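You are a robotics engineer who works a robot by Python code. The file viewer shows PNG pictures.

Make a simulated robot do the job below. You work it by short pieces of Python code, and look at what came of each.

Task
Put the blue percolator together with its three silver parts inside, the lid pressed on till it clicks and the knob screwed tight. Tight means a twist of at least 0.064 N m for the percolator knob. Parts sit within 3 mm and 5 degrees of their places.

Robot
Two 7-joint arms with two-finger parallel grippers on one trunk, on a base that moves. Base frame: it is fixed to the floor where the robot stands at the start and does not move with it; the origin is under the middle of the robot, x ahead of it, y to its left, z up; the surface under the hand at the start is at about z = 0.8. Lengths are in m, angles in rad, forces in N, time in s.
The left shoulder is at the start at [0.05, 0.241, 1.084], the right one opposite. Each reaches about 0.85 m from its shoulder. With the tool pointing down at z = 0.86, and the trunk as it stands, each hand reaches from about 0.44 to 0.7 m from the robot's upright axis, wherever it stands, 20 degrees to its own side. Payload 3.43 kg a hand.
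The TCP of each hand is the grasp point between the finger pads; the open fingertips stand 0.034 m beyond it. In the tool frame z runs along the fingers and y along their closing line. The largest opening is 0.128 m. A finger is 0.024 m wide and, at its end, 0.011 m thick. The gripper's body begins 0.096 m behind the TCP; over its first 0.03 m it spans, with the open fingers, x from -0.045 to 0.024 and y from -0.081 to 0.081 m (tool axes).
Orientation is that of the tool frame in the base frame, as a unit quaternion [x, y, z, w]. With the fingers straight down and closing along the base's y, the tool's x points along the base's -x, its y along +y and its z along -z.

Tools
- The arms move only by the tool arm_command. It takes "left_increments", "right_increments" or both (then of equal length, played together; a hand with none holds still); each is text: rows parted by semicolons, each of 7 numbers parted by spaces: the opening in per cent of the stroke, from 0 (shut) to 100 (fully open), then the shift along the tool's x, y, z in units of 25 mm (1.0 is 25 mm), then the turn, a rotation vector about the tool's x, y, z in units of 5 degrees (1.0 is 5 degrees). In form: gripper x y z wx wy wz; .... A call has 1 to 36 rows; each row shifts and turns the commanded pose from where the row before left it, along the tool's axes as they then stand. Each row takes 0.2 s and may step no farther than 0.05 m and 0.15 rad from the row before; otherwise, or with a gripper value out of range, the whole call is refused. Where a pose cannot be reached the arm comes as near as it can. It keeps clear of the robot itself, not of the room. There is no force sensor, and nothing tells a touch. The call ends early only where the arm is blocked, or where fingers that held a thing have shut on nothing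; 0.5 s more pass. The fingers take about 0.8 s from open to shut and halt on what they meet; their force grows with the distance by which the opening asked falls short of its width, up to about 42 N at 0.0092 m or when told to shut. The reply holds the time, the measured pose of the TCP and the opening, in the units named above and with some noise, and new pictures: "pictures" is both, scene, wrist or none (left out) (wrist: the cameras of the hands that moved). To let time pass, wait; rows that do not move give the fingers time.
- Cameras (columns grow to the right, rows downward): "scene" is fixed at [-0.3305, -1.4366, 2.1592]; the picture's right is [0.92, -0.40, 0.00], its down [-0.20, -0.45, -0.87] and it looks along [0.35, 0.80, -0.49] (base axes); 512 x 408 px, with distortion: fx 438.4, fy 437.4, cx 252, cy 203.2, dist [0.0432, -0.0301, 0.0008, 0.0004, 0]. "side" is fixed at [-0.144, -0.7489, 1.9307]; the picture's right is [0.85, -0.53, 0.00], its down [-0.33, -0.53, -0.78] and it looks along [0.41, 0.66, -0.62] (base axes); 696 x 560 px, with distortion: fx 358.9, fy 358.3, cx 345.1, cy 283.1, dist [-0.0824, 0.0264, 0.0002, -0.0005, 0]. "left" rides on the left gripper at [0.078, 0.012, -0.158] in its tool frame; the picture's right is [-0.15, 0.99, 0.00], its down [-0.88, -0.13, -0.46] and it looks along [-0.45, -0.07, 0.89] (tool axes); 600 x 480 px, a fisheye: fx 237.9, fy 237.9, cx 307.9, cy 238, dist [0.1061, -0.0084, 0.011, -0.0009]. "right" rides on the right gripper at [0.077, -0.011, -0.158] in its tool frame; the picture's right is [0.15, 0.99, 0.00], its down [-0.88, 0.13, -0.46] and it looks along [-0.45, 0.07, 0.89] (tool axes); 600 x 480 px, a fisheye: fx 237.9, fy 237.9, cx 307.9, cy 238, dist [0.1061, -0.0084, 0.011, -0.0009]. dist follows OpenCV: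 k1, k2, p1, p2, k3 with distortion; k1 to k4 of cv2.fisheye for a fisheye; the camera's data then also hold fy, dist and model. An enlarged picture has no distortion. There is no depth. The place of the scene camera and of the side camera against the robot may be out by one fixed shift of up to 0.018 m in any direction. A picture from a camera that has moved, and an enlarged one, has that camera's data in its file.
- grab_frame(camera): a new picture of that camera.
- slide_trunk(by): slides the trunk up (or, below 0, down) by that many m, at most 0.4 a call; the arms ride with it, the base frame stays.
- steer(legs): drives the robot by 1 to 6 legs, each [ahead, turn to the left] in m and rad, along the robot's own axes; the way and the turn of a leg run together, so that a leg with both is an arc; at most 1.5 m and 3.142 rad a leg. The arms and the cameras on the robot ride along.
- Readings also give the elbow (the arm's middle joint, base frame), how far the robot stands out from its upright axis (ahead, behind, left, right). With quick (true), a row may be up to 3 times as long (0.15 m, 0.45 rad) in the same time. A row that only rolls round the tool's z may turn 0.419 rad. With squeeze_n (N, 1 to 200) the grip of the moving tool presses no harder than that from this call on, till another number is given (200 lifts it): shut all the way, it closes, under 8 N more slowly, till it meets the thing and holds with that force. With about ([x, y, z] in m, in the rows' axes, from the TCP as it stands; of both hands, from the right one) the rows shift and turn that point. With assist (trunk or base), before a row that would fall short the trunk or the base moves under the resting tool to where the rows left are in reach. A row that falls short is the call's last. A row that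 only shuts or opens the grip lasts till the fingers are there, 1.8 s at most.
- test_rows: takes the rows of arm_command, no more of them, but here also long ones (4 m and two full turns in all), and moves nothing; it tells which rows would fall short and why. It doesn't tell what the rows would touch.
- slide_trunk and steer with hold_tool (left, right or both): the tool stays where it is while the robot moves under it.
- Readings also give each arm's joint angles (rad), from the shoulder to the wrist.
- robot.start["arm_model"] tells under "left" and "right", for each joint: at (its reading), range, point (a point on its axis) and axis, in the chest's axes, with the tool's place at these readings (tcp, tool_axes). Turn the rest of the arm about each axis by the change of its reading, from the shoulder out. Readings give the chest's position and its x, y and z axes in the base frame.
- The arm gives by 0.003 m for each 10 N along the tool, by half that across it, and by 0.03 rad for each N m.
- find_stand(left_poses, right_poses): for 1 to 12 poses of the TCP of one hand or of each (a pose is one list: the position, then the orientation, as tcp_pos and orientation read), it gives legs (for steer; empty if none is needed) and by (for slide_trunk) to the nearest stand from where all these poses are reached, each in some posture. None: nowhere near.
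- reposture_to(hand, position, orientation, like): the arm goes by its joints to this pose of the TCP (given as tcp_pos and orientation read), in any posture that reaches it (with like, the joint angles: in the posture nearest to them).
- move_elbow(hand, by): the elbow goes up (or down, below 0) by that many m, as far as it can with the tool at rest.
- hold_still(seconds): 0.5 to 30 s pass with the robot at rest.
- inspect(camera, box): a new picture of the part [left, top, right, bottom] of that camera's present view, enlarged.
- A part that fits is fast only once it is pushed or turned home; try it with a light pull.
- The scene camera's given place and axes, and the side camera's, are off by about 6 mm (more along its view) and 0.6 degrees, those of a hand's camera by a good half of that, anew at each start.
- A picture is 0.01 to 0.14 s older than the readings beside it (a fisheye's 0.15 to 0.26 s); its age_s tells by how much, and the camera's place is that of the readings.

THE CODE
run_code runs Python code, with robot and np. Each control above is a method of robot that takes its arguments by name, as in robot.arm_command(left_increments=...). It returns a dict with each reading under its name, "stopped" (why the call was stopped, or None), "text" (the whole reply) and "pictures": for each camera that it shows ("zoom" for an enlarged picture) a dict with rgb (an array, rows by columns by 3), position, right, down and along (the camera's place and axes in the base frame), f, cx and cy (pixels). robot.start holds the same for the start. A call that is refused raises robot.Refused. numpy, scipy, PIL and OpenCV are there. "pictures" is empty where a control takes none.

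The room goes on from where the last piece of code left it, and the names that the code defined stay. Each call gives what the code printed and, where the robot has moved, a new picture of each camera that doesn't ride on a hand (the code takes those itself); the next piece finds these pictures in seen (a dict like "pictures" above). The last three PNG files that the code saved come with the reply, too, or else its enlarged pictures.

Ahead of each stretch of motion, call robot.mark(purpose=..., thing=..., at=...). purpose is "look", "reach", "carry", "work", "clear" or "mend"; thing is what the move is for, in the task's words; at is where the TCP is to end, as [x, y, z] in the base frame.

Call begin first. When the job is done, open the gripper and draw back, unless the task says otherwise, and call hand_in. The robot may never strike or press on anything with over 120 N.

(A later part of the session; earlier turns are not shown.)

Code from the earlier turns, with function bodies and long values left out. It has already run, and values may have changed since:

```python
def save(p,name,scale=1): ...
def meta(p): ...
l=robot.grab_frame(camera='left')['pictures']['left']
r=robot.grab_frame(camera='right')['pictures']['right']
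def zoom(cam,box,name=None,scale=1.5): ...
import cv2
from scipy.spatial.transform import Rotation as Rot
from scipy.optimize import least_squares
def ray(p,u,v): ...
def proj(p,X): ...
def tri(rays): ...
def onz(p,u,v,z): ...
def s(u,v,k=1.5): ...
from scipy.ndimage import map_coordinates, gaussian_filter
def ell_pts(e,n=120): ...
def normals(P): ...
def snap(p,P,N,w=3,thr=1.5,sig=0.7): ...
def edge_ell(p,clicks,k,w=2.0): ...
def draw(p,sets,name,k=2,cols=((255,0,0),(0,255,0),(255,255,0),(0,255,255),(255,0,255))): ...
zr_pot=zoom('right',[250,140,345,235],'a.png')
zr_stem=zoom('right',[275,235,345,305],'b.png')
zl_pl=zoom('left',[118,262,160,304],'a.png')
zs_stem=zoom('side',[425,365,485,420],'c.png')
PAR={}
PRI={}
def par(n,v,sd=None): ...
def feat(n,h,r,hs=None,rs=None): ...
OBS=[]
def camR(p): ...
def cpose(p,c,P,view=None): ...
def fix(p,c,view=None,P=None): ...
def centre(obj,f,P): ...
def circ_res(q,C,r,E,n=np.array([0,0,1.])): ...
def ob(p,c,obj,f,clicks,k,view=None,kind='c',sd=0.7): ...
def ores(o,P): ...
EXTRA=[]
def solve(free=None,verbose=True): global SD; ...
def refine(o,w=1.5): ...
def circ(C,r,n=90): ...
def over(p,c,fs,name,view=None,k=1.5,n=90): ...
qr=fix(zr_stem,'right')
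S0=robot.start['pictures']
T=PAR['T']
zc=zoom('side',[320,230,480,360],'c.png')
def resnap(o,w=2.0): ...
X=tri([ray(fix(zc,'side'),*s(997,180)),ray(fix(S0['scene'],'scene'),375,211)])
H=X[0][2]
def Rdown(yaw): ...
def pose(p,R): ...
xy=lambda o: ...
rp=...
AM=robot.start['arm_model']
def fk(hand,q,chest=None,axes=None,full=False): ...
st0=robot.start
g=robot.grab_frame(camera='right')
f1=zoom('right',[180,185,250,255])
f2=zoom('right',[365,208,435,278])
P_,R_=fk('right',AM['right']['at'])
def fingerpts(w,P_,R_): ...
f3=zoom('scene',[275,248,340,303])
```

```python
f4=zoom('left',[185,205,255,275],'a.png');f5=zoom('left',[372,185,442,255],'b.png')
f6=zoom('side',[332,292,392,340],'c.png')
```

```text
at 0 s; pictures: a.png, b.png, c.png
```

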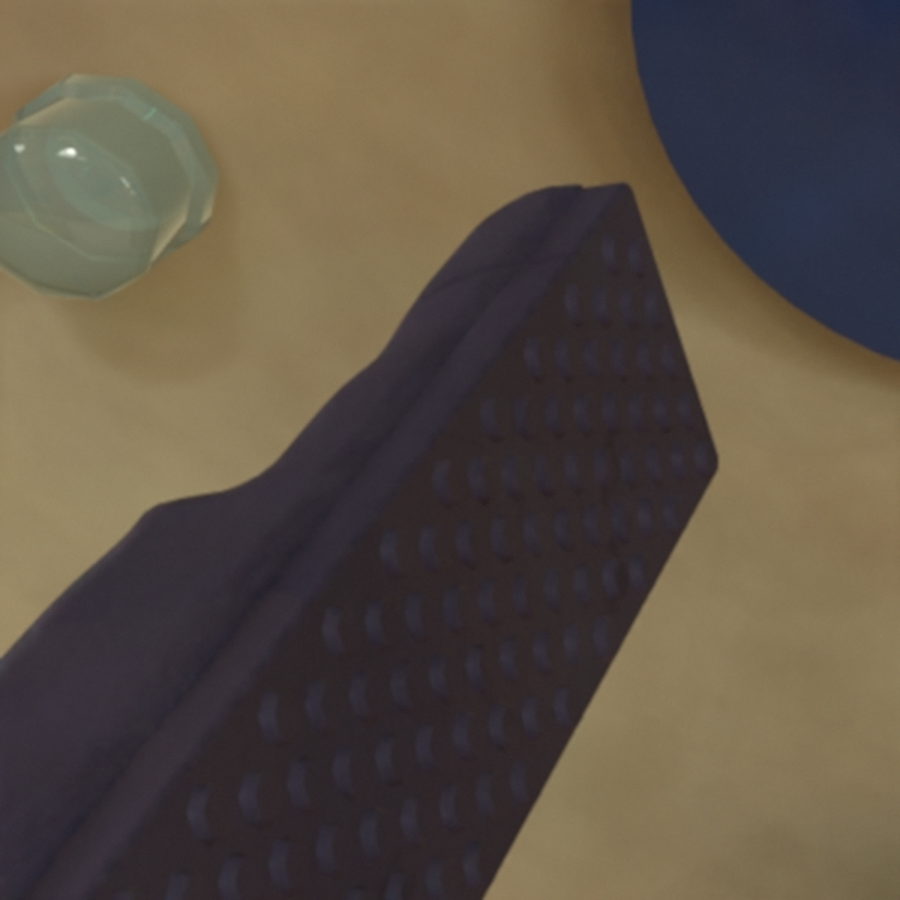

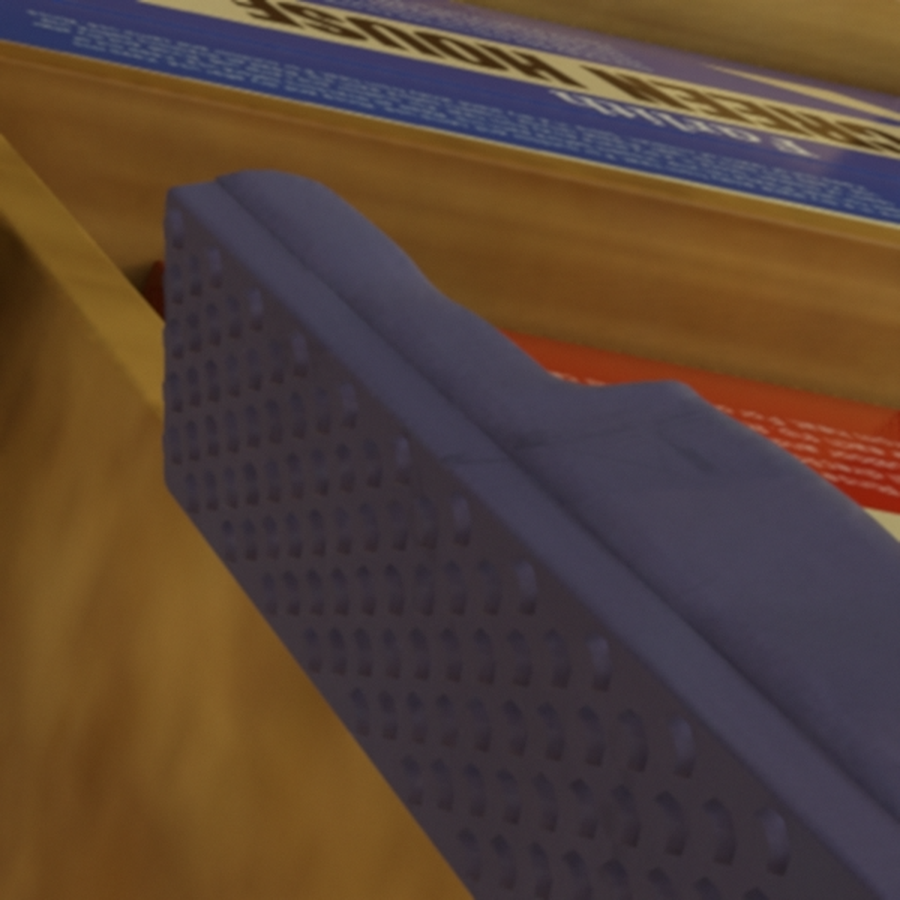

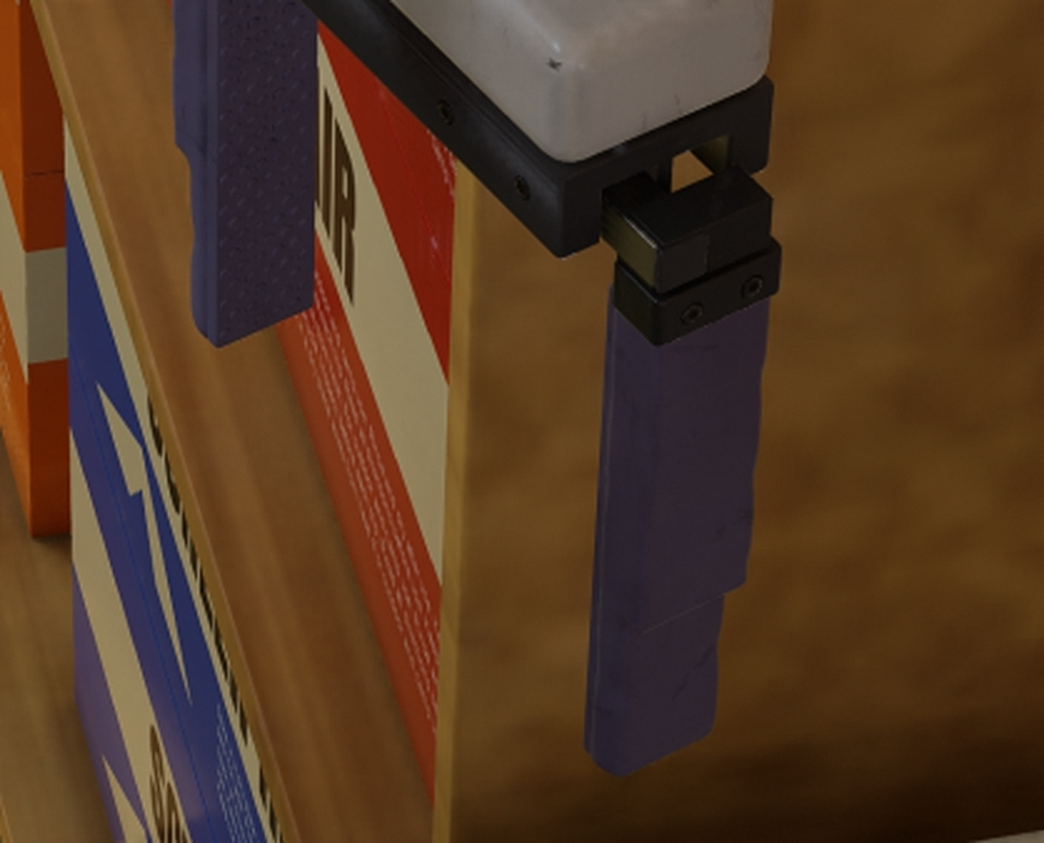

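```python
def orth(M):
    U,_,V=np.linalg.svd(np.array(M,float));return U@V
MOUNT={'right':(np.array([.077,-.011,-.158]),orth([[.146,-.881,-.4502],[.9893,.130,.0664],[0,-.4551,.8904]])),
       'left':(np.array([.078,.012,-.158]),orth([[-.146,-.881,-.4502],[.9893,-.130,-.0664],[0,-.4551,.8904]]))}
VIEW={}
def addview(name,hand,st,p,verbose=True):
    mp,mR=MOUNT[hand]
    Rc=camR(p)@mR.T;Pc=np.array(p['position'])-Rc@mp
    Rr=Rot.from_quat(st[hand+'_orientation']).as_matrix();Pr=np.array(st[hand+'_tcp_pos'])
    Pf,Rf=fk(hand,st[hand+'_joint angles'],[0,0,st['chest position'][2]])
    VIEW[name]=dict(hand=hand,P=(Pc+Pr)/2,R=orth(2*Rc+Rr),st=st,Pc=Pc,Pr=Pr,Pf=Pf,Rc=Rc,Rr=Rr,Rf=Rf)
    for i in range(3): par(f'{name}.p{i}',0,.0006);par(f'{name}.w{i}',0,.001)
    if verbose: print(name,'cam',Pc.round(4),'read',Pr,'fk',Pf.round(4),'dR read',Rot.from_matrix(Rr@Rc.T).as_rotvec().round(4),'fk',Rot.from_matrix(Rf@Rc.T).as_rotvec().round(4))
def tool(view,P=None):
    P=P or PAR;V=VIEW[view]
    return V['P']+np.array([P[f'{view}.p{i}'] for i in range(3)]),cv2.Rodrigues(np.array([P[f'{view}.w{i}'] for i in range(3)]))[0]@V['R']
def cpose(p,c,P,view=None):
    if view:
        Pt,Rt=tool(view,P);mp,mR=MOUNT[c];o=Pt+Rt@mp;R0=Rt@mR
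    else:
        R0=p['_R'] if '_R' in p else camR(p);o=np.array(p['position'])
    return o+R0@np.array([P[f'{c}.p{i}'] for i in range(3)]),R0@cv2.Rodrigues(np.array([P[f'{c}.w{i}'] for i in range(3)]))[0]
addview('L0','left',st0,l);addview('R0','right',st0,r)
for v,h in (('L0','left'),('R0','right')):
    Pm=np.array(AM[h]['tcp'])+[0,0,1.084];VIEW[v]['P']=(VIEW[v]['P']+Pm)/2
for o in OBS:
    if o['c']=='left': o['view']='L0'
    if o['c']=='right': o['view']='R0'
par('f.x',.012,.0005);par('f.y',.0005,.0007);par('f.z',.0338,.0005)
FOBS=[]
def fob(p,c,cv,tv,sx,sy,uv,k,w=.128,sd=1.5):
    p.setdefault('_R',camR(p));FOBS.append((p,c,cv,tv,sx,sy,np.array(s(*uv,k)),w,sd))
def fres(P,raw=False):
    out=[]
    for p,c,cv,tv,sx,sy,E,w,sd in FOBS:
        Pt,Rt=tool(tv,P);ww=P[w] if isinstance(w,str) else w
        X=Pt+Rt@np.array([sx*P['f.x'],sy*(ww/2+P['f.y']),P['f.z']])
        out.append((proj(fix(p,c,cv,P),X)[0]-E)/(1 if raw else sd))
    return np.array(out)
EXTRA[:]=[fres]
fob(f1,'right','R0','R0',1,-1,(707,180),1.5);fob(f1,'right','R0','R0',-1,-1,(707,474),1.5)
fob(f2,'right','R0','R0',1,1,(218,146),1.5);fob(f2,'right','R0','R0',-1,1,(129,418),1.5)
fob(f4,'left','L0','L0',1,-1,(629,183),1.5);fob(f4,'left','L0','L0',-1,-1,(719,465),1.5)
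fob(f5,'left','L0','L0',1,1,(167,188),1.5);fob(f5,'left','L0','L0',-1,1,(165,481),1.5)
fob(f3,'scene',None,'R0',1,1,(270,434),2,sd=1);fob(f3,'scene',None,'R0',-1,1,(353,409),2,sd=1);fob(f3,'scene',None,'R0',1,-1,(534,768),2)
fob(f6,'side',None,'L0',1,1,(218,348),1.5,sd=1);fob(f6,'side',None,'L0',-1,1,(313,306),1.5,sd=1);fob(f6,'side',None,'L0',1,-1,(584,747),1.5)
fob(zs_stem,'side',None,'R0',1,-1,(236,615),1.5)
solve();print(fres(PAR,True).round(1).tolist())
```

```text
L0 cam [ 0.3696 -0.0314  1.0868] read [ 0.3712 -0.0308  1.0877] fk [ 0.3715 -0.0309  1.0864] dR read [ 0.0004 -0.0004  0.001 ] fk [-0.0003 -0.0013  0.0004]
R0 cam [ 0.3274 -0.3883  1.1827] read [ 0.3264 -0.3866  1.1821] fk [ 0.3274 -0.3883  1.1815] dR read [-0.0015 -0.0002 -0.0007] fk [-0.0013  0.0005  0.0008]
cost 70.47723801724285 457
pot.x 367.2±0.5; pot.y -400.9±0.6; lid.x 432.5±0.6; lid.y -125.7±0.5; bas.x 666.7±1.0; bas.y -191.4±0.6; pl.x 586.3±0.9; pl.y -518.8±0.9; st.x 578.8±0.8; st.y -344.0±0.6; kn.x 429.0±50.0; kn.y -281.0±50.0; T 800.2±1.3; pot_in.h 165.4±0.7; pot_in.r 56.9±0.1; pot_out.h 164.4±0.6; pot_out.r 60.3±0.2; pot_base.h 1.5±0.5; pot_base.r 59.3±0.2; pot_floor.h 3.3±1.8; pot_floor.r 56.2±0.5; lid_rim.h 9.7±0.4; lid_rim.r 61.5±0.2; lid_hole.h 27.9±0.5; lid_hole.r 12.9±0.1; bas_in.h 50.1±0.3; bas_in.r 43.9±0.1; bas_out.h 50.1±0.3; bas_out.r 47.0±0.1; bas_base.h -0.0±0.1; bas_base.r 47.0±0.2; bas_bore.h 49.0±0.3; bas_bore.r 4.6±0.1; bas_tube.h 49.1±0.3; bas_tube.r 7.1±0.1; pl_rim.h 2.4±0.2; pl_rim.r 48.0±0.1; pl_base.h -0.0±0.1; pl_base.r 48.1±0.2; pl_bore.h 13.5±0.2; pl_bore.r 4.7±0.1; pl_hub.h 13.5±0.2; pl_hub.r 9.0±0.1; st_rim.h 2.6±0.4; st_rim.r 51.0±0.1; st_col.h 85.8±0.5; st_col.r 13.1±0.1; st_top.h 170.9±0.6; st_top.r 2.0±0.5; scene.p0 3.1±2.1; scene.w0 5.0±1.1; scene.p1 -5.1±2.2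; scene.w1 -1.0±1.2; scene.p2 9.5±4.3; scene.w2 -5.9±1.2; side.p0 5.0±1.3; side.w0 -4.0±1.2; side.p1 -3.6±1.7; side.w1 6.1±1.1; side.p2 12.0±2.5; side.w2 3.1±1.0; left.p0 -2.1±0.3; left.w0 -5.7±1.4; left.p1 -2.2±0.4; left.w1 -0.0±1.3; left.p2 6.4±0.7; left.w2 2.7±1.0; right.p0 0.0±0.3; right.w0 -3.8±1.4; right.p1 -2.0±0.4; right.w1 -1.5±1.2; right.p2 0.4±0.8; right.w2 -6.1±1.0; L0.p0 0.0±0.5; L0.w0 -0.0±1.0; L0.p1 0.3±0.6; L0.w1 -0.2±1.0; L0.p2 0.3±0.5; L0.w2 -0.1±0.9; R0.p0 -0.1±0.5; R0.w0 -0.1±1.0; R0.p1 -0.4±0.6; R0.w1 -0.2±1.0; R0.p2 -0.2±0.5; R0.w2 0.1±0.9; f.x 11.7±0.1; f.y 1.1±0.2; f.z 33.6±0.5
[[0.5, 0.9], [-0.7, -0.4], [-0.5, 0.6], [0.3, 0.0], [-0.0, 0.3], [0.4, -0.3], [-0.5, -0.1], [-0.2, 1.6], [-1.3, -0.2], [-0.6, 0.4], [0.1, -1.6], [-1.6, 0.4], [-0.4, 0.1], [0.3, 1.1], [-0.7, 1.0]]
at 0 s; pictures: none, as the robot has not moved
```

```python
CMD={'right':[tool('R0')[0].copy(),Rdown(0),100.],'left':[tool('L0')[0].copy(),Rdown(0),100.]}
def Rp(yaw,pitch): return Rot.from_euler('z',yaw,degrees=True)*Rot.from_euler('y',-pitch,degrees=True)*Rot.from_quat([0,1,0,0])
def bez(C,t):
    C=[np.array(c,float) for c in C]
    while len(C)>1: C=[a*(1-t)+b*t for a,b in zip(C,C[1:])]
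    return C[0]
def seg(start,P1,R1=None,g1=None,via=(),step=.025,n=None,rot=(0,1),grip=(0,1),ease=True):
    P0,R0,g0=start;R1=R0 if R1 is None else R1;g1=g0 if g1 is None else g1
    C=[P0,*via,P1];tt=np.linspace(0,1,200);B=np.array([bez(C,t) for t in tt]);L=np.r_[0,np.cumsum(np.linalg.norm(np.diff(B,axis=0),axis=1))]+tt*1e-9
    rv=(R0.inv()*R1).as_rotvec()
    if n is None: n=int(max(2,np.ceil(L[-1]/step),np.ceil(np.linalg.norm(rv)/.085/(rot[1]-rot[0]))))
    out=[]
    for i in range(1,n+1):
        u=i/n
        if ease: u=.25*u+.75*(3*u*u-2*u**3)
        t=np.interp(u*L[-1],L,tt);f=lambda a:float(np.clip((u-a[0])/(a[1]-a[0]),0,1))
        out.append([bez(C,t),R0*Rot.from_rotvec(rv*f(rot)),g0+(g1-g0)*f(grip)])
    return out
def rows(hand,W):
    P,R,_=CMD[hand];out=[]
    for P1,R1,g in W:
        d=R.inv().apply(P1-P)/.025;w=np.degrees((R.inv()*R1).as_rotvec())/5
        out.append(f'{g:.2f} '+' '.join(f'{x:.5f}' for x in [*d,*w]));P,R=P1,R1
    return '; '.join(out)
LOG=[];ST=st0
def report(st,hands=('right',)):
    print('t',st['t'],'stopped',st['stopped'],'chest',st['chest position'],'base',st['robot x, y, heading'])
    for h in hands:
        print(h,'cmd',CMD[h][0].round(4),'err mm',(1e3*(np.array(st[h+'_tcp_pos'])-CMD[h][0])).round(1),'rot',(Rot.from_quat(st[h+'_orientation'])*CMD[h][1].inv()).as_rotvec().round(4),'w',st[h+'_grip_width'],'q',st[h+'_joint angles'],'elbow',st[h+'_elbow'])
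def go(right=None,left=None,**kw):
    global ST
    a={};hs=[]
    for h,W in (('right',right),('left',left)):
        if W: a[h+'_increments']=rows(h,W);hs.append((h,W))
    st=robot.arm_command(**a,**kw)
    for h,W in hs: CMD[h]=[np.array(W[-1][0]),W[-1][1],W[-1][2]]
    ST=st;LOG.append((st,{h:list(v) for h,v in CMD.items()}));report(st,[h for h,_ in hs])
    if st['stopped']: print(st['text'])
    return st
def test(right=None,left=None):
    a={h+'_increments':rows(h,W) for h,W in (('right',right),('left',left)) if W}
    print(robot.test_rows(**a)['text'])
def mark(pu,th,at): robot.mark(purpose=pu,thing=th,at=[round(float(x),4) for x in at])
def tcp_for(X,R,off): return np.array(X,float)-R.apply(off)
Rb=Rp(0,15);Gb=tcp_for([*xy('bas'),.835],Rb,[0,0,.019]);pre=Gb+[-.008,0,.06]
W=seg(CMD['right'],pre,Rb,94,via=[(.48,-.22,1.16),(.62,-.19,1.05)])
print(len(W));test(W)
Rq=Rp(-27,7)
test([[pre,Rb,94],[Gb,Rb,94],[Gb+[-.02,0,.15],Rb,94],[np.array([.574,-.344,1.04]),Rb,94],[np.array([.574,-.344,.94]),Rb,94],[np.array([.574,-.344,1.04]),Rb,94],[np.array([.582,-.517,.92]),Rq,94],[np.array([.582,-.517,.839]),Rq,94],[np.array([.575,-.40,1.03]),Rq,94],[np.array([.579,-.344,.99]),Rp(-15,0),94],[np.array([.52,-.36,1.17]),Rp(-15,0),94],[np.array([.367,-.401,1.17]),Rp(-15,0),94],[np.array([.367,-.401,.99]),Rp(-15,0),94]])
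```

```text
21
right hand would fall short: row 13, 14, 15, 16 (row 13: joint 2 at its end (1 is at the shoulder); short by 0.032 m and 0.017 rad; another posture of the arm reaches the last pose; with assist the robot looks for a place from which the rows are in reach)
right hand would fall short: row 1, 2, 3, 4, 11 (row 1: joint 1, 2 at its end (1 is at the shoulder); short by 0.078 m and 0.052 rad; another posture of the arm reaches the last pose; with assist the robot looks for a place from which the rows are in reach)
at 0 s; pictures: scene, side
```

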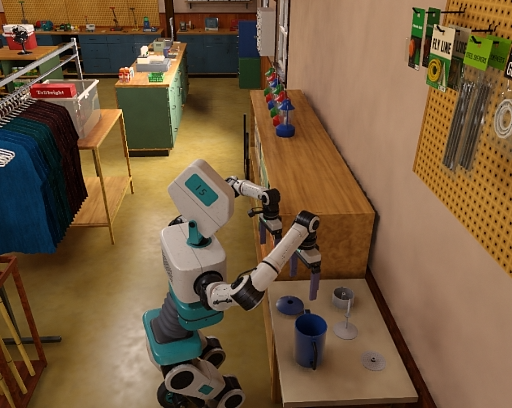

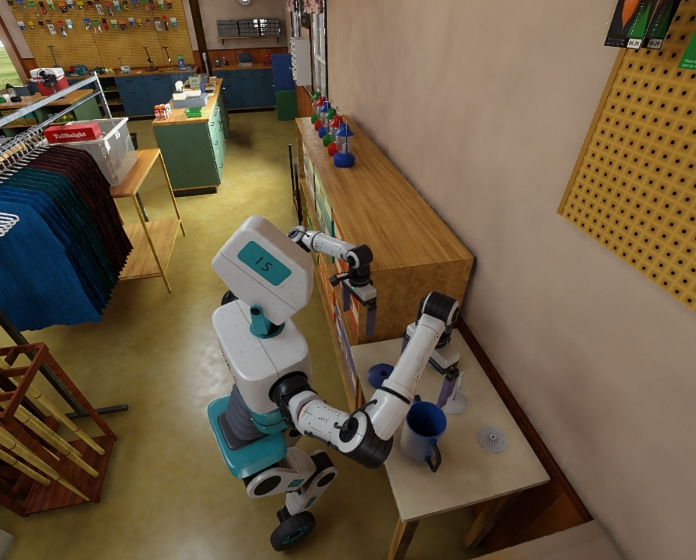

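```python
def ik(hand,P,R,q0,chest=(0,0,1.084),ez=None):
    lo,hi=np.array(AM[hand]['range']).T;q0=np.clip(q0,lo+.01,hi-.01)
    def f(q):
        p,Rm,pts=fk(hand,q,chest,full=True)
        return np.r_[(p-P)*100,Rot.from_matrix(Rm@R.as_matrix().T).as_rotvec()*30,(q-q0)*.05,0 if ez is None else (pts[3][2]-ez)*5]
    so=least_squares(f,q0,bounds=(lo,hi));p,Rm,pts=fk(hand,so.x,chest,full=True)
    return so.x,np.linalg.norm(so.fun[:6]),pts[3]
rng=np.random.default_rng(0);q0=np.array(st0['right_joint angles'])
Pv=np.array([.60,-.21,1.09]);sols=[]
lo,hi=np.array(AM['right']['range']).T
for i in range(25):
    q,e,el=ik('right',Pv,Rb,rng.uniform(lo,hi),ez=1.21)
    if e<.05 and not any(np.abs(q-x).max()<.4 for x in sols): sols.append(q);print(q.round(2),el.round(3))
for q1 in sols:
    print('to',q1.round(2))
    for t in np.linspace(0,1,7):
        p,Rm,pts=fk('right',q0+(q1-q0)*t,full=True);print('   ',p.round(3),Rm[:,2].round(2),'el',pts[3].round(3))
```

```text
[ 2.44 -0.4   2.5   1.08 -2.38 -1.35 -0.32] [ 0.25  -0.131  1.295]
[ 2.03  0.48 -1.59  1.09 -1.45  1.71 -2.52] [ 0.306 -0.365  1.209]
[ 2.44 -0.4   2.5   1.08  0.76  1.35  2.83] [ 0.25  -0.131  1.295]
[ 2.02  0.48 -1.58  1.09  1.68 -1.72  0.62] [ 0.306 -0.365  1.208]
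to [ 2.44 -0.4   2.5   1.08 -2.38 -1.35 -0.32]
    [ 0.327 -0.388  1.182] [-0.  0. -1.] el [ 0.078 -0.482  1.278]
    [ 0.327 -0.45   1.416] [ 0.92  0.35 -0.16] el [ 0.033 -0.541  1.163]
    [ 0.067 -0.682  1.515] [ 0.39 -0.03  0.92] el [ 0.09  -0.547  1.051]
    [-0.042 -0.924  1.203] [-0.41 -0.75  0.51] el [ 0.212 -0.498  1.018]
    [ 0.268 -0.888  0.883] [-0.14 -0.85 -0.5 ] el [ 0.318 -0.399  1.087]
    [ 0.599 -0.56   0.913] [ 0.34 -0.29 -0.89] el [ 0.334 -0.268  1.208]
    [ 0.6  -0.21  1.09] [ 0.26  0.   -0.97] el [ 0.25  -0.131  1.295]
to [ 2.03  0.48 -1.59  1.09 -1.45  1.71 -2.52]
    [ 0.327 -0.388  1.182] [-0.  0. -1.] el [ 0.078 -0.482  1.278]
    [ 0.322 -0.483  1.139] [ 0.15  0.25 -0.96] el [ 0.037 -0.53   1.197]
    [ 0.355 -0.509  1.06 ] [ 0.21  0.47 -0.86] el [ 0.055 -0.551  1.11 ]
    [ 0.428 -0.46   1.   ] [ 0.17  0.6  -0.79] el [ 0.125 -0.541  1.055]
    [ 0.506 -0.364  0.988] [ 0.07  0.57 -0.82] el [ 0.214 -0.504  1.057]
    [ 0.563 -0.269  1.019] [ 0.07  0.37 -0.93] el [ 0.284 -0.442  1.116]
    [ 0.6  -0.21  1.09] [ 0.26  0.   -0.97] el [ 0.306 -0.365  1.209]
to [ 2.44 -0.4   2.5   1.08  0.76  1.35  2.83]
    [ 0.327 -0.388  1.182] [-0.  0. -1.] el [ 0.078 -0.482  1.278]
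    [ 0.224 -0.37   1.328] [ 0.48  0.69 -0.54] el [ 0.033 -0.541  1.163]
    [ 0.009 -0.449  1.352] [0.14 0.96 0.23] el [ 0.09  -0.547  1.051]
    [-0.097 -0.581  1.154] [-0.65  0.7   0.31] el [ 0.212 -0.498  1.018]
    [ 0.086 -0.636  0.921] [-0.92  0.22 -0.34] el [ 0.318 -0.399  1.087]
    [ 0.421 -0.506  0.909] [-0.41 -0.07 -0.91] el [ 0.334 -0.268  1.208]
    [ 0.6  -0.21  1.09] [ 0.26  0.   -0.97] el [ 0.25  -0.131  1.295]
to [ 2.02  0.48 -1.58  1.09  1.68 -1.72  0.62]
    [ 0.327 -0.388  1.182] [-0.  0. -1.] el [ 0.078 -0.482  1.278]
    [ 0.405 -0.374  1.25 ] [ 0.5   0.72 -0.48] el [ 0.037 -0.53   1.197]
    [ 0.477 -0.486  1.355] [0.73 0.57 0.39] el [ 0.055 -0.551  1.11 ]
    [ 0.589 -0.604  1.311] [ 0.85 -0.01  0.53] el [ 0.125 -0.541  1.055]
    [ 0.723 -0.526  1.182] [ 0.99 -0.11  0.01] el [ 0.214 -0.504  1.057]
    [ 0.731 -0.325  1.095] [ 0.79  0.13 -0.6 ] el [ 0.284 -0.442  1.115]
    [ 0.6  -0.21  1.09] [ 0.26 -0.   -0.97] el [ 0.306 -0.365  1.208]
at 0 s; pictures: none, as the robot has not moved
```

```python
for Pv,ez in (((.56,-.24,1.16),1.22),((.55,-.25,1.15),1.18),((.52,-.27,1.17),1.2)):
    q1,e,el=ik('right',np.array(Pv),Rb,sols[1],ez=ez);print(Pv,q1.round(2),round(e,3))
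    for t in np.linspace(0,1,9):
        p,Rm,pts=fk('right',q0+(q1-q0)*t,full=True);tips=np.array([[0,.075,.034],[0,-.075,.034]])@Rm.T+p
        print('   ',p.round(3),'tipz',tips[:,2].min().round(3),'el',pts[3].round(3))
```

```text
(0.56, -0.24, 1.16) [ 2.07  0.53 -1.38  1.09 -1.52  1.94 -2.55] 0.0
    [ 0.327 -0.388  1.182] tipz 1.148 el [ 0.078 -0.482  1.278]
    [ 0.315 -0.465  1.163] tipz 1.115 el [ 0.04  -0.519  1.222]
    [ 0.32  -0.508  1.117] tipz 1.057 el [ 0.036 -0.543  1.156]
    [ 0.352 -0.512  1.067] tipz 0.999 el [ 0.064 -0.551  1.098]
    [ 0.405 -0.479  1.033] tipz 0.962 el [ 0.118 -0.544  1.063]
    [ 0.463 -0.42   1.027] tipz 0.957 el [ 0.183 -0.521  1.06 ]
    [ 0.511 -0.351  1.05 ] tipz 0.984 el [ 0.244 -0.484  1.09 ]
    [ 0.544 -0.287  1.095] tipz 1.041 el [ 0.283 -0.436  1.148]
    [ 0.56 -0.24  1.16] tipz 1.127 el [ 0.292 -0.38   1.22 ]
(0.55, -0.25, 1.15) [ 1.97  0.57 -1.22  1.18 -1.62  2.01 -2.52] 0.005
    [ 0.327 -0.388  1.182] tipz 1.148 el [ 0.078 -0.482  1.278]
    [ 0.314 -0.463  1.164] tipz 1.118 el [ 0.042 -0.518  1.224]
    [ 0.316 -0.507  1.121] tipz 1.063 el [ 0.035 -0.542  1.16 ]
    [ 0.343 -0.515  1.072] tipz 1.007 el [ 0.06  -0.551  1.103]
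    [ 0.392 -0.489  1.037] tipz 0.968 el [ 0.11  -0.545  1.065]
    [ 0.448 -0.436  1.028] tipz 0.96 el [ 0.173 -0.525  1.056]
    [ 0.497 -0.37   1.047] tipz 0.984 el [ 0.234 -0.491  1.079]
    [ 0.532 -0.305  1.089] tipz 1.037 el [ 0.279 -0.446  1.129]
    [ 0.55 -0.25  1.15] tipz 1.117 el [ 0.297 -0.393  1.196]
(0.52, -0.27, 1.17) [ 2.09  0.66 -1.33  1.26 -1.49  2.01 -2.5 ] 0.005
    [ 0.327 -0.388  1.182] tipz 1.148 el [ 0.078 -0.482  1.278]
    [ 0.31  -0.459  1.166] tipz 1.12 el [ 0.039 -0.517  1.227]
    [ 0.31  -0.501  1.126] tipz 1.069 el [ 0.03  -0.54   1.165]
    [ 0.335 -0.507  1.082] tipz 1.017 el [ 0.053 -0.551  1.11 ]
    [ 0.379 -0.481  1.052] tipz 0.984 el [ 0.1   -0.548  1.075]
    [ 0.43  -0.432  1.048] tipz 0.98 el [ 0.16  -0.531  1.068]
    [ 0.475 -0.372  1.069] tipz 1.006 el [ 0.217 -0.503  1.094]
    [ 0.506 -0.315  1.111] tipz 1.059 el [ 0.258 -0.464  1.146]
    [ 0.52 -0.27  1.17] tipz 1.137 el [ 0.271 -0.416  1.215]
at 0 s; pictures: none, as the robot has not moved
```

```python
mark('reach','silver basket',Gb)
st=robot.slide_trunk(by=0.08)
for h in CMD: CMD[h][0]=CMD[h][0]+[0,0,.08]
report(st,['right','left']);ST=st
Pv=np.array([.59,-.225,1.15])
q1,e,el=ik('right',Pv,Rb,sols[1],chest=(0,0,1.164),ez=1.24);print(q1.round(2),e,el)
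try:
    st=robot.reposture_to(hand='right',position=Pv.tolist(),orientation=Rb.as_quat().tolist(),like=q1.tolist())
    CMD['right']=[Pv,Rb,100.];ST=st;report(st,['right','left']);print(st['text'])
except robot.Refused as ex: print('refused',ex)
```

```text
t 1.5 stopped None chest [0.0, -0.0007, 1.164] base [-0.0031, 0.0021, -0.0]
right cmd [ 0.3272 -0.3882  1.2619] err mm [-0.1  0.4  0. ] rot [ 0.     0.    -0.002] w 0.1278 q [-0.061, 2.215, 0.639, 1.58, -0.843, 2.007, -2.728] elbow [0.0788, -0.4798, 1.3581]
left cmd [ 0.371  -0.0305  1.1673] err mm [ 2.1  0.3 -0.8] rot [0.    0.    0.002] w 0.1277 q [2.108, 0.106, -1.445, 1.445, -1.049, 1.798, -1.707] elbow [0.3159, 0.2556, 1.3241]
[ 1.83  0.54 -1.28  1.21 -1.68  1.84 -2.49] 6.399551444633087e-05 [ 0.31458017 -0.38481348  1.24052168]
t 5.9 stopped None chest [-0.0002, -0.0006, 1.1643] base [-0.0031, 0.0021, -0.0]
right cmd [ 0.59  -0.225  1.15 ] err mm [-0.3  0.8 -0.8] rot [-0.0025  0.0009  0.0037] w 0.1278 q [1.824, 0.538, -1.267, 1.206, -1.691, 1.848, -2.494] elbow [0.3166, -0.3838, 1.2404]
left cmd [ 0.371  -0.0305  1.1673] err mm [ 0.7 -0.6 -0.6] rot [0.    0.    0.002] w 0.1277 q [2.112, 0.106, -1.449, 1.445, -1.045, 1.794, -1.707] elbow [0.3158, 0.2544, 1.3222]
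t: 5.9
left_tcp_pos: [0.3717, -0.0311, 1.1667]
left_orientation: [-0.001, 1.0, 0.0, 0.0]
left_grip_width: 0.1277
left_joint angles: [2.112, 0.106, -1.449, 1.445, -1.045, 1.794, -1.707]
left_elbow: [0.3158, 0.2544, 1.3222]
right_tcp_pos: [0.5897, -0.2242, 1.1492]
right_orientation: [-0.002, 0.991, -0.001, 0.13]
right_grip_width: 0.1278
right_joint angles: [1.824, 0.538, -1.267, 1.206, -1.691, 1.848, -2.494]
right_elbow: [0.3166, -0.3838, 1.2404]
trunk travel left (down, up): [-0.335, 0.066]
robot x, y, heading: [-0.0031, 0.0021, -0.0]
stands out: [0.611, 0.28, 0.312, 0.454]
chest position: [-0.0002, -0.0006, 1.1643]
chest axes: [[1.0, 0.0, 0.0], [0.0, 1.0, -0.0001], [0.0, 0.0001, 1.0]]
at 6 s; pictures: scene, side
```

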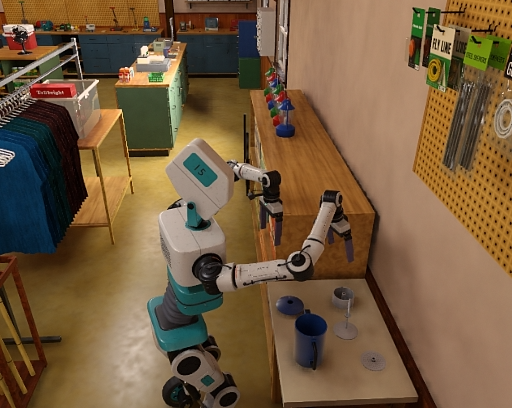

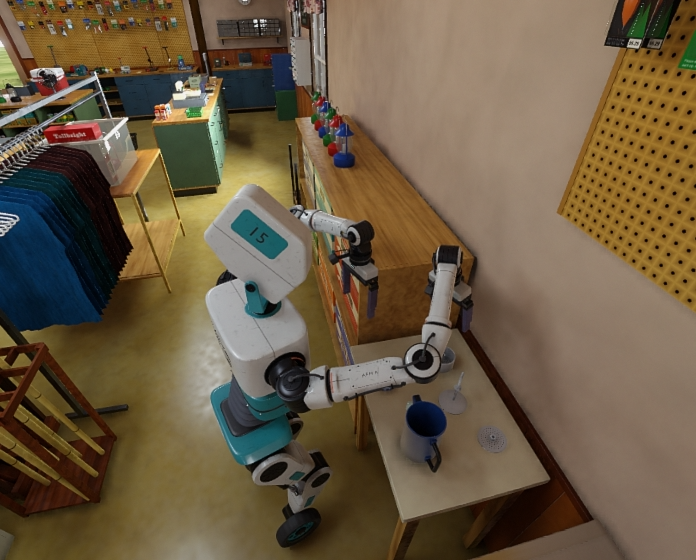

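```python
def rawproj(cam,raw,X):
    if raw.get('model')=='fisheye': return proj(raw,X)
    Y=(np.atleast_2d(X)-raw['position'])@camR(raw);K=np.array([[raw['f'],0,raw['cx']],[0,raw['fy'],raw['cy']],[0,0,1.]])
    return cv2.projectPoints(Y,np.zeros(3),np.zeros(3),K,np.array(raw['dist']))[0][:,0]
RAW={'scene':S0['scene'],'side':S0['side']}
def look(hand,name):
    RAW[hand]=robot.grab_frame(camera=hand)['pictures'][hand];addview(name,hand,ST,RAW[hand]);return RAW[hand]
def zat(cam,X,name=None,m=6,scale=None):
    U=rawproj(cam,RAW[cam],X);a=U.min(0)-m;b=U.max(0)+m;Hh,Ww=RAW[cam]['rgb'].shape[:2]
    box=[int(max(0,a[0])),int(max(0,a[1])),int(min(Ww,b[0]+1)),int(min(Hh,b[1]+1))]
    return zoom(cam,box,name,scale or (2 if cam=='scene' else 1.5))
def cs(o,*fs): return np.vstack([circ(centre(o,f,PAR),PAR[f+'.r'],16) for f in fs])
look('right','R1');look('left','L1');save(RAW['right'],'a.png',1.5);save(RAW['left'],'b.png',1.5)
p1=zat('right',cs('st','st_rim','st_top'));over(p1,'right',[('st','st_rim'),('st','st_col'),('st','st_top')],'c.png','R1')
```

```text
R1 cam [ 0.5898 -0.2237  1.1514] read [ 0.5897 -0.2242  1.1492] fk [ 0.5903 -0.225   1.1509] dR read [0.0014 0.0026 0.001 ] fk [ 0.0003  0.0003 -0.0015]
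L1 cam [ 0.3723 -0.0318  1.1671] read [ 0.3717 -0.0311  1.1667] fk [ 0.3716 -0.031   1.1664] dR read [ 0.0007  0.0004 -0.0003] fk [ 0.0007  0.0015 -0.0008]
at 6 s; pictures: a.png, b.png, c.png
```

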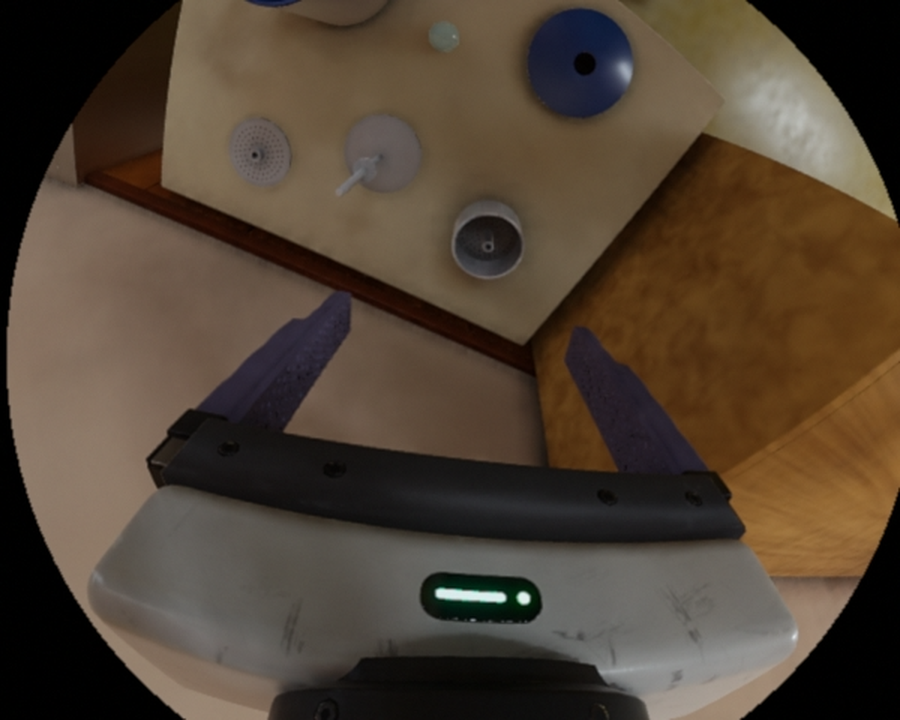

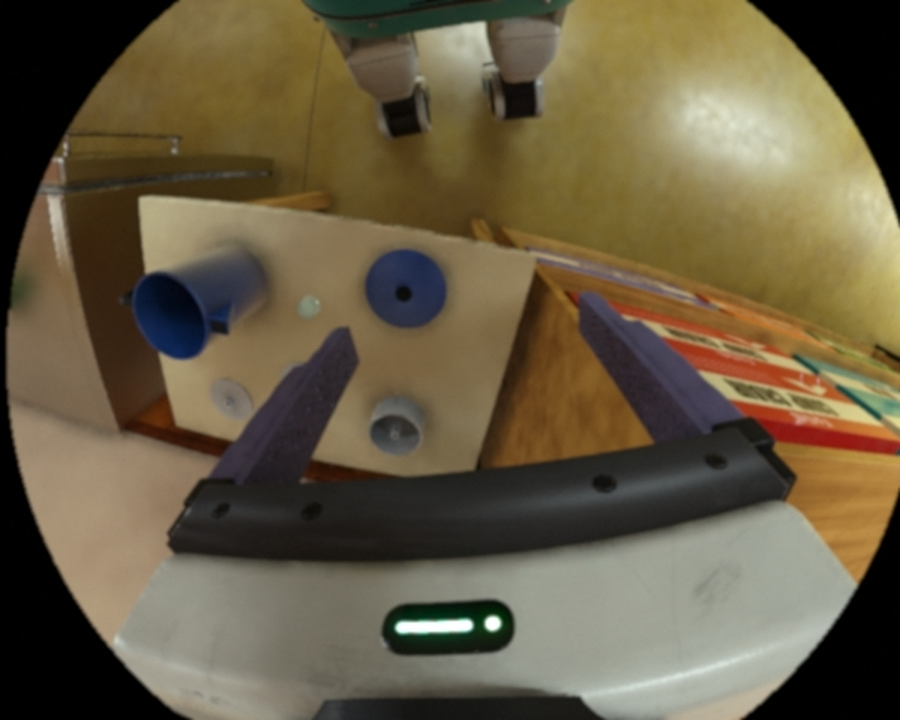

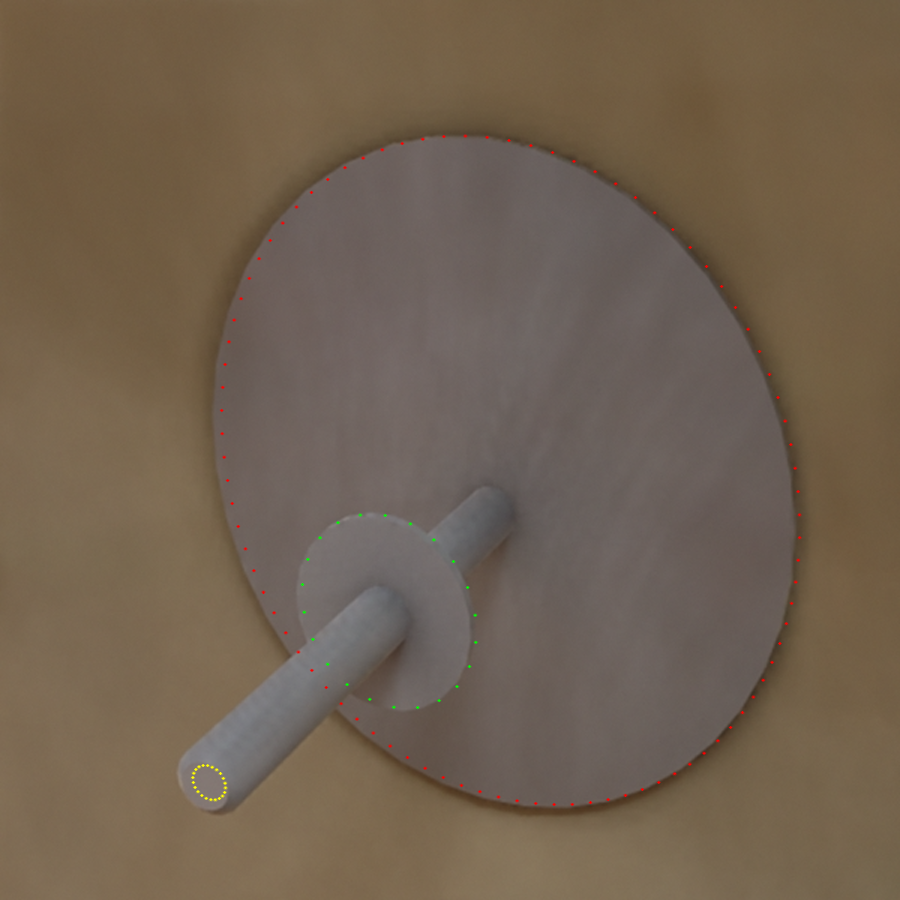

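```python
def autoedge(p,P,search=10,keep=None,tol=.7):
    im=np.asarray(p['rgb'],float);N=normals(P)
    if keep is not None: P,N=P[keep],N[keep]
    ins=(P[:,0]>4)&(P[:,1]>4)&(P[:,0]<im.shape[1]-5)&(P[:,1]<im.shape[0]-5);P,N=P[ins],N[ins]
    gx=gaussian_filter(im,(1.2,1.2,0),order=(0,1,0));gy=gaussian_filter(im,(1.2,1.2,0),order=(1,0,0));best=(-1,0)
    for dx in range(-search,search+1):
        for dy in range(-search,search+1):
            u=np.clip(np.round(P[:,0]+dx).astype(int),0,im.shape[1]-1);v=np.clip(np.round(P[:,1]+dy).astype(int),0,im.shape[0]-1)
            sc=np.sqrt(np.linalg.norm(gx[v,u]*N[:,:1]+gy[v,u]*N[:,1:],axis=1)).sum()
            if sc>best[0]: best=(sc,np.array([dx,dy]))
    Q=P+best[1];A=np.c_[N,np.ones(len(N))]
    for w in (2.5,1.5):
        E,ok,t=snap(p,Q,N,w,thr=1.);wt=ok*1.
        for it in range(8):
            x=np.linalg.lstsq(np.r_[A*wt[:,None],np.eye(3)*.3],np.r_[t*wt,0,0,0],rcond=None)[0];e=t-A@x;wt=ok/(1+(e/.6)**2)
        Q=Q+(A@x)[:,None]*N
    return E[ok&(np.abs(e)<tol)],best[1]
def auto(p,c,obj,f,view=None,search=10,arc=None,add=True,shift=(0,0)):
    q=fix(p,c,view);C=centre(obj,f,PAR);X=circ(C,PAR[f+'.r'],72 if PAR[f+'.r']>.02 else 36);keep=None
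    if arc:
        d=(q['position']-C)[:2];d/=np.linalg.norm(d);cs_=(X-C)[:,:2]@d/PAR[f+'.r'];keep=cs_>.25 if arc=='near' else cs_<.2
    E,sh=autoedge(p,proj(q,X)+shift,search,keep);p.setdefault('_R',camR(p))
    o=dict(p=p,c=c,obj=obj,f=f,E=E,view=view,kind='c',sd=.7)
    print(c,view,f,'n',len(E),'shift',sh)
    if add: OBS.append(o)
    return E
e1=[auto(p1,'right','st','st_rim','R1'),auto(p1,'right','st','st_col','R1')];ob(p1,'right','st','st_top',[(203,785)],1.5,'R1','p',1)
p2=zat('right',cs('bas','bas_out','bas_base'));e2=[auto(p2,'right','bas',f,'R1',6) for f in('bas_in','bas_bore','bas_tube')];draw(p2,e2,'a.png',1.5)
p3=zat('right',cs('pl','pl_rim'));e3=[auto(p3,'right','pl',f,'R1') for f in('pl_rim','pl_bore')]
p4=zat('right',cs('lid','lid_rim'));e4=[auto(p4,'right','lid',f,'R1') for f in('lid_rim',)]
pk1=zat('right',circ([.429,-.281,.815],.024),'b.png')
solve()
Gb=tcp_for([*xy('bas'),.835],Rb,[0,0,.019]);pre=Gb+[0,0,.05]
W=seg(CMD['right'],pre,Rb,90,via=[(.65,-.195,1.05)],step=.022);test(W)
```

```text
right R1 st_rim n 68 shift [-5  1]
right R1 st_col n 29 shift [-4  1]
right R1 bas_in n 71 shift [-2 -2]
right R1 bas_bore n 36 shift [-2 -1]
right R1 bas_tube n 34 shift [-2 -1]
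right R1 pl_rim n 59 shift [-6  4]
right R1 pl_bore n 36 shift [-7  4]
right R1 lid_rim n 71 shift [-3 -2]
cost 85.6148221702759 875
pot.x 367.3±0.5; pot.y -400.8±0.5; lid.x 432.4±0.5; lid.y -125.8±0.4; bas.x 666.2±0.7; bas.y -191.2±0.5; pl.x 586.3±0.6; pl.y -518.4±0.7; st.x 578.7±0.6; st.y -343.8±0.5; kn.x 429.0±50.0; kn.y -281.0±50.0; T 801.0±1.1; pot_in.h 164.9±0.5; pot_in.r 56.8±0.1; pot_out.h 164.0±0.5; pot_out.r 60.3±0.1; pot_base.h 1.5±0.5; pot_base.r 59.3±0.2; pot_floor.h 3.3±1.8; pot_floor.r 56.1±0.5; lid_rim.h 9.3±0.4; lid_rim.r 61.5±0.1; lid_hole.h 27.5±0.4; lid_hole.r 12.9±0.1; bas_in.h 50.0±0.3; bas_in.r 43.8±0.1; bas_out.h 50.0±0.3; bas_out.r 47.0±0.1; bas_base.h -0.0±0.1; bas_base.r 46.9±0.2; bas_bore.h 49.0±0.3; bas_bore.r 4.6±0.0; bas_tube.h 49.0±0.3; bas_tube.r 7.1±0.1; pl_rim.h 2.4±0.2; pl_rim.r 48.0±0.1; pl_base.h -0.0±0.1; pl_base.r 48.1±0.1; pl_bore.h 13.5±0.2; pl_bore.r 4.7±0.1; pl_hub.h 13.5±0.2; pl_hub.r 9.0±0.1; st_rim.h 2.5±0.3; st_rim.r 51.0±0.1; st_col.h 85.5±0.3; st_col.r 13.0±0.0; st_top.h 170.6±0.5; st_top.r 2.0±0.5; scene.p0 3.8±2.1; scene.w0 5.2±1.0; scene.p1 -4.3±2.0; scene.w1 -1.6±1.1; scene.p2 11.0±3.4; scene.w2 -7.0±1.1; side.p0 5.3±1.3; side.w0 -3.8±1.0; side.p1 -3.2±1.5; side.w1 5.6±1.1; side.p2 12.4±2.1; side.w2 2.2±0.9; left.p0 -2.0±0.3; left.w0 -6.2±1.3; left.p1 -2.3±0.4; left.w1 -0.5±1.2; left.p2 6.4±0.7; left.w2 2.3±1.0; right.p0 -0.1±0.3; right.w0 -4.0±1.0; right.p1 -2.0±0.3; right.w1 -1.0±1.3; right.p2 0.3±0.7; right.w2 -5.0±1.0; L0.p0 -0.1±0.4; L0.w0 -0.1±1.0; L0.p1 0.4±0.5; L0.w1 -0.2±1.0; L0.p2 0.3±0.4; L0.w2 0.1±0.9; R0.p0 -0.1±0.4; R0.w0 -1.3±1.1; R0.p1 -0.2±0.5; R0.w1 -0.5±0.8; R0.p2 -0.0±0.4; R0.w2 1.9±1.0; f.x 11.7±0.1; f.y 1.1±0.2; f.z 33.6±0.5; R1.p0 0.1±0.5; R1.w0 3.0±1.2; R1.p1 -0.2±0.4; R1.w1 0.3±0.8; R1.p2 -0.2±0.4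; R1.w2 -2.1±1.1; L1.p0 0.0±0.6; L1.w0 0.0±1.0; L1.p1 0.0±0.6; L1.w1 0.0±1.0; L1.p2 0.0±0.6; L1.w2 0.0±1.0
every row is in reach
at 6 s; pictures: scene, side, a.png, b.png
```

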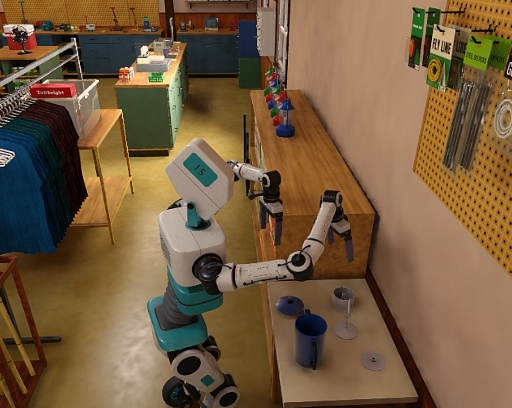

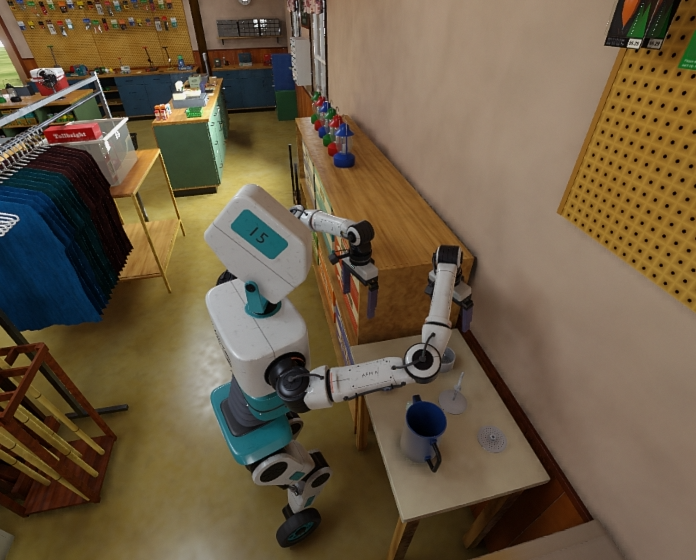

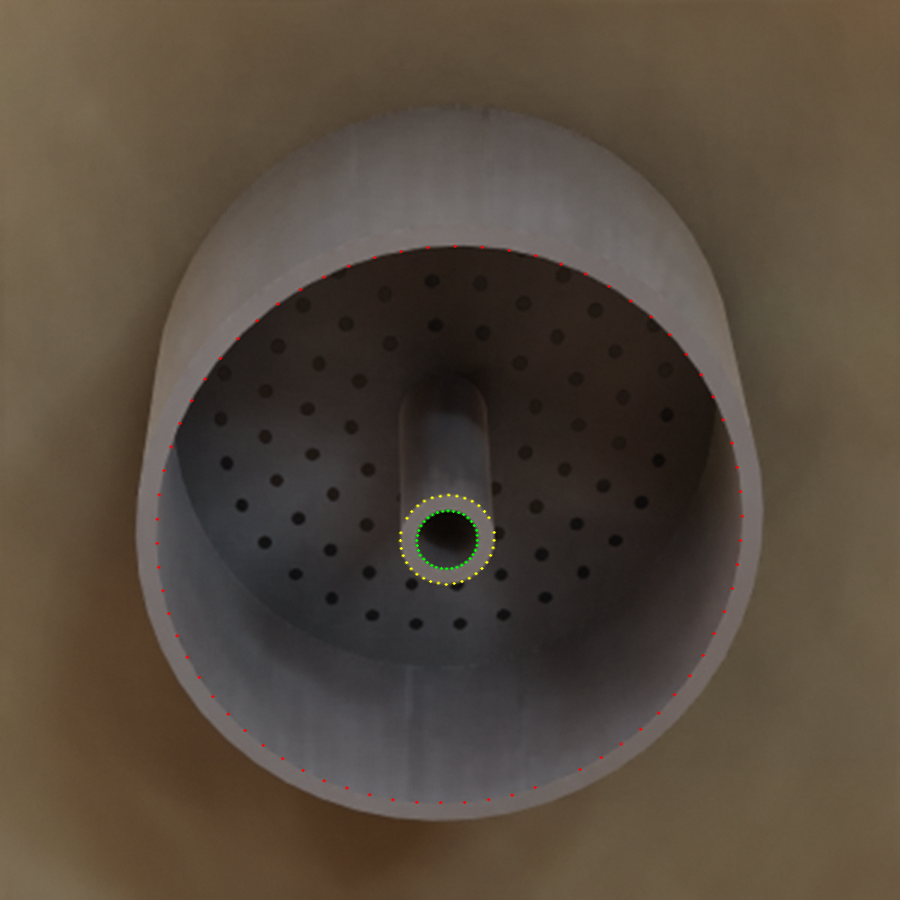

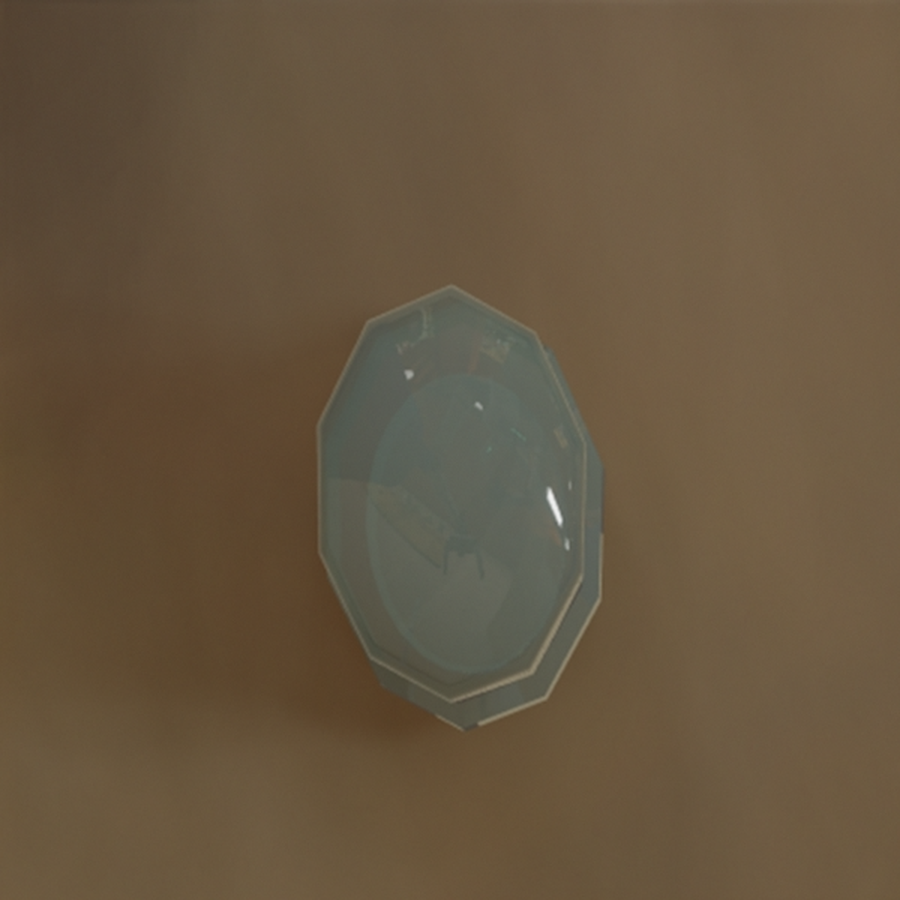

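```python
for n in list(PRI):
    if n[0] in 'LR' and '.w' in n: PRI[n]=(0,.002)
_av=addview
def addview(name,hand,st,p,verbose=True):
    _av(name,hand,st,p,verbose);VIEW[name]['cmd']=list(CMD[hand])
    for i in range(3): PRI[f'{name}.w{i}']=(0,.002)
W=seg(CMD['right'],Gb,Rb,90,via=[(Gb[0],Gb[1],1.06),(Gb[0],Gb[1],.97)],step=.02)
mark('reach','silver basket',Gb)
go(W)
look('right','R2');save(RAW['right'],'a.png',1.5)
p5=zat('right',cs('bas','bas_out','bas_base'));over(p5,'right',[('bas','bas_in'),('bas','bas_bore'),('bas','bas_base')],'b.png','R2')
p6=zat('scene',np.r_[cs('bas','bas_out','bas_base'),fingerpts(.115,*tool('R2'))]);draw(p6,[proj(fix(p6,'scene'),fingerpts(ST['right_grip_width']+.002,*tool('R2')))],'c.png',2)
```

```text
t 9.5 stopped None chest [-0.0002, -0.0006, 1.1643] base [-0.0031, 0.0021, -0.0]
right cmd [ 0.6613 -0.1912  0.8534] err mm [-0.5  0.6 -0.2] rot [ 0.0017 -0.0011  0.0022] w 0.1168 q [1.363, 0.384, -1.445, 0.969, -1.902, 1.281, -2.538] elbow [0.3398, -0.3389, 1.1057]
R2 cam [ 0.6598 -0.1923  0.8557] read [ 0.6608 -0.1906  0.8532] fk [ 0.661  -0.191   0.8532] dR read [-0.0014  0.0019  0.0011] fk [-0.0008  0.0026  0.0013]
at 10 s; pictures: scene, side, a.png, b.png, c.png
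```

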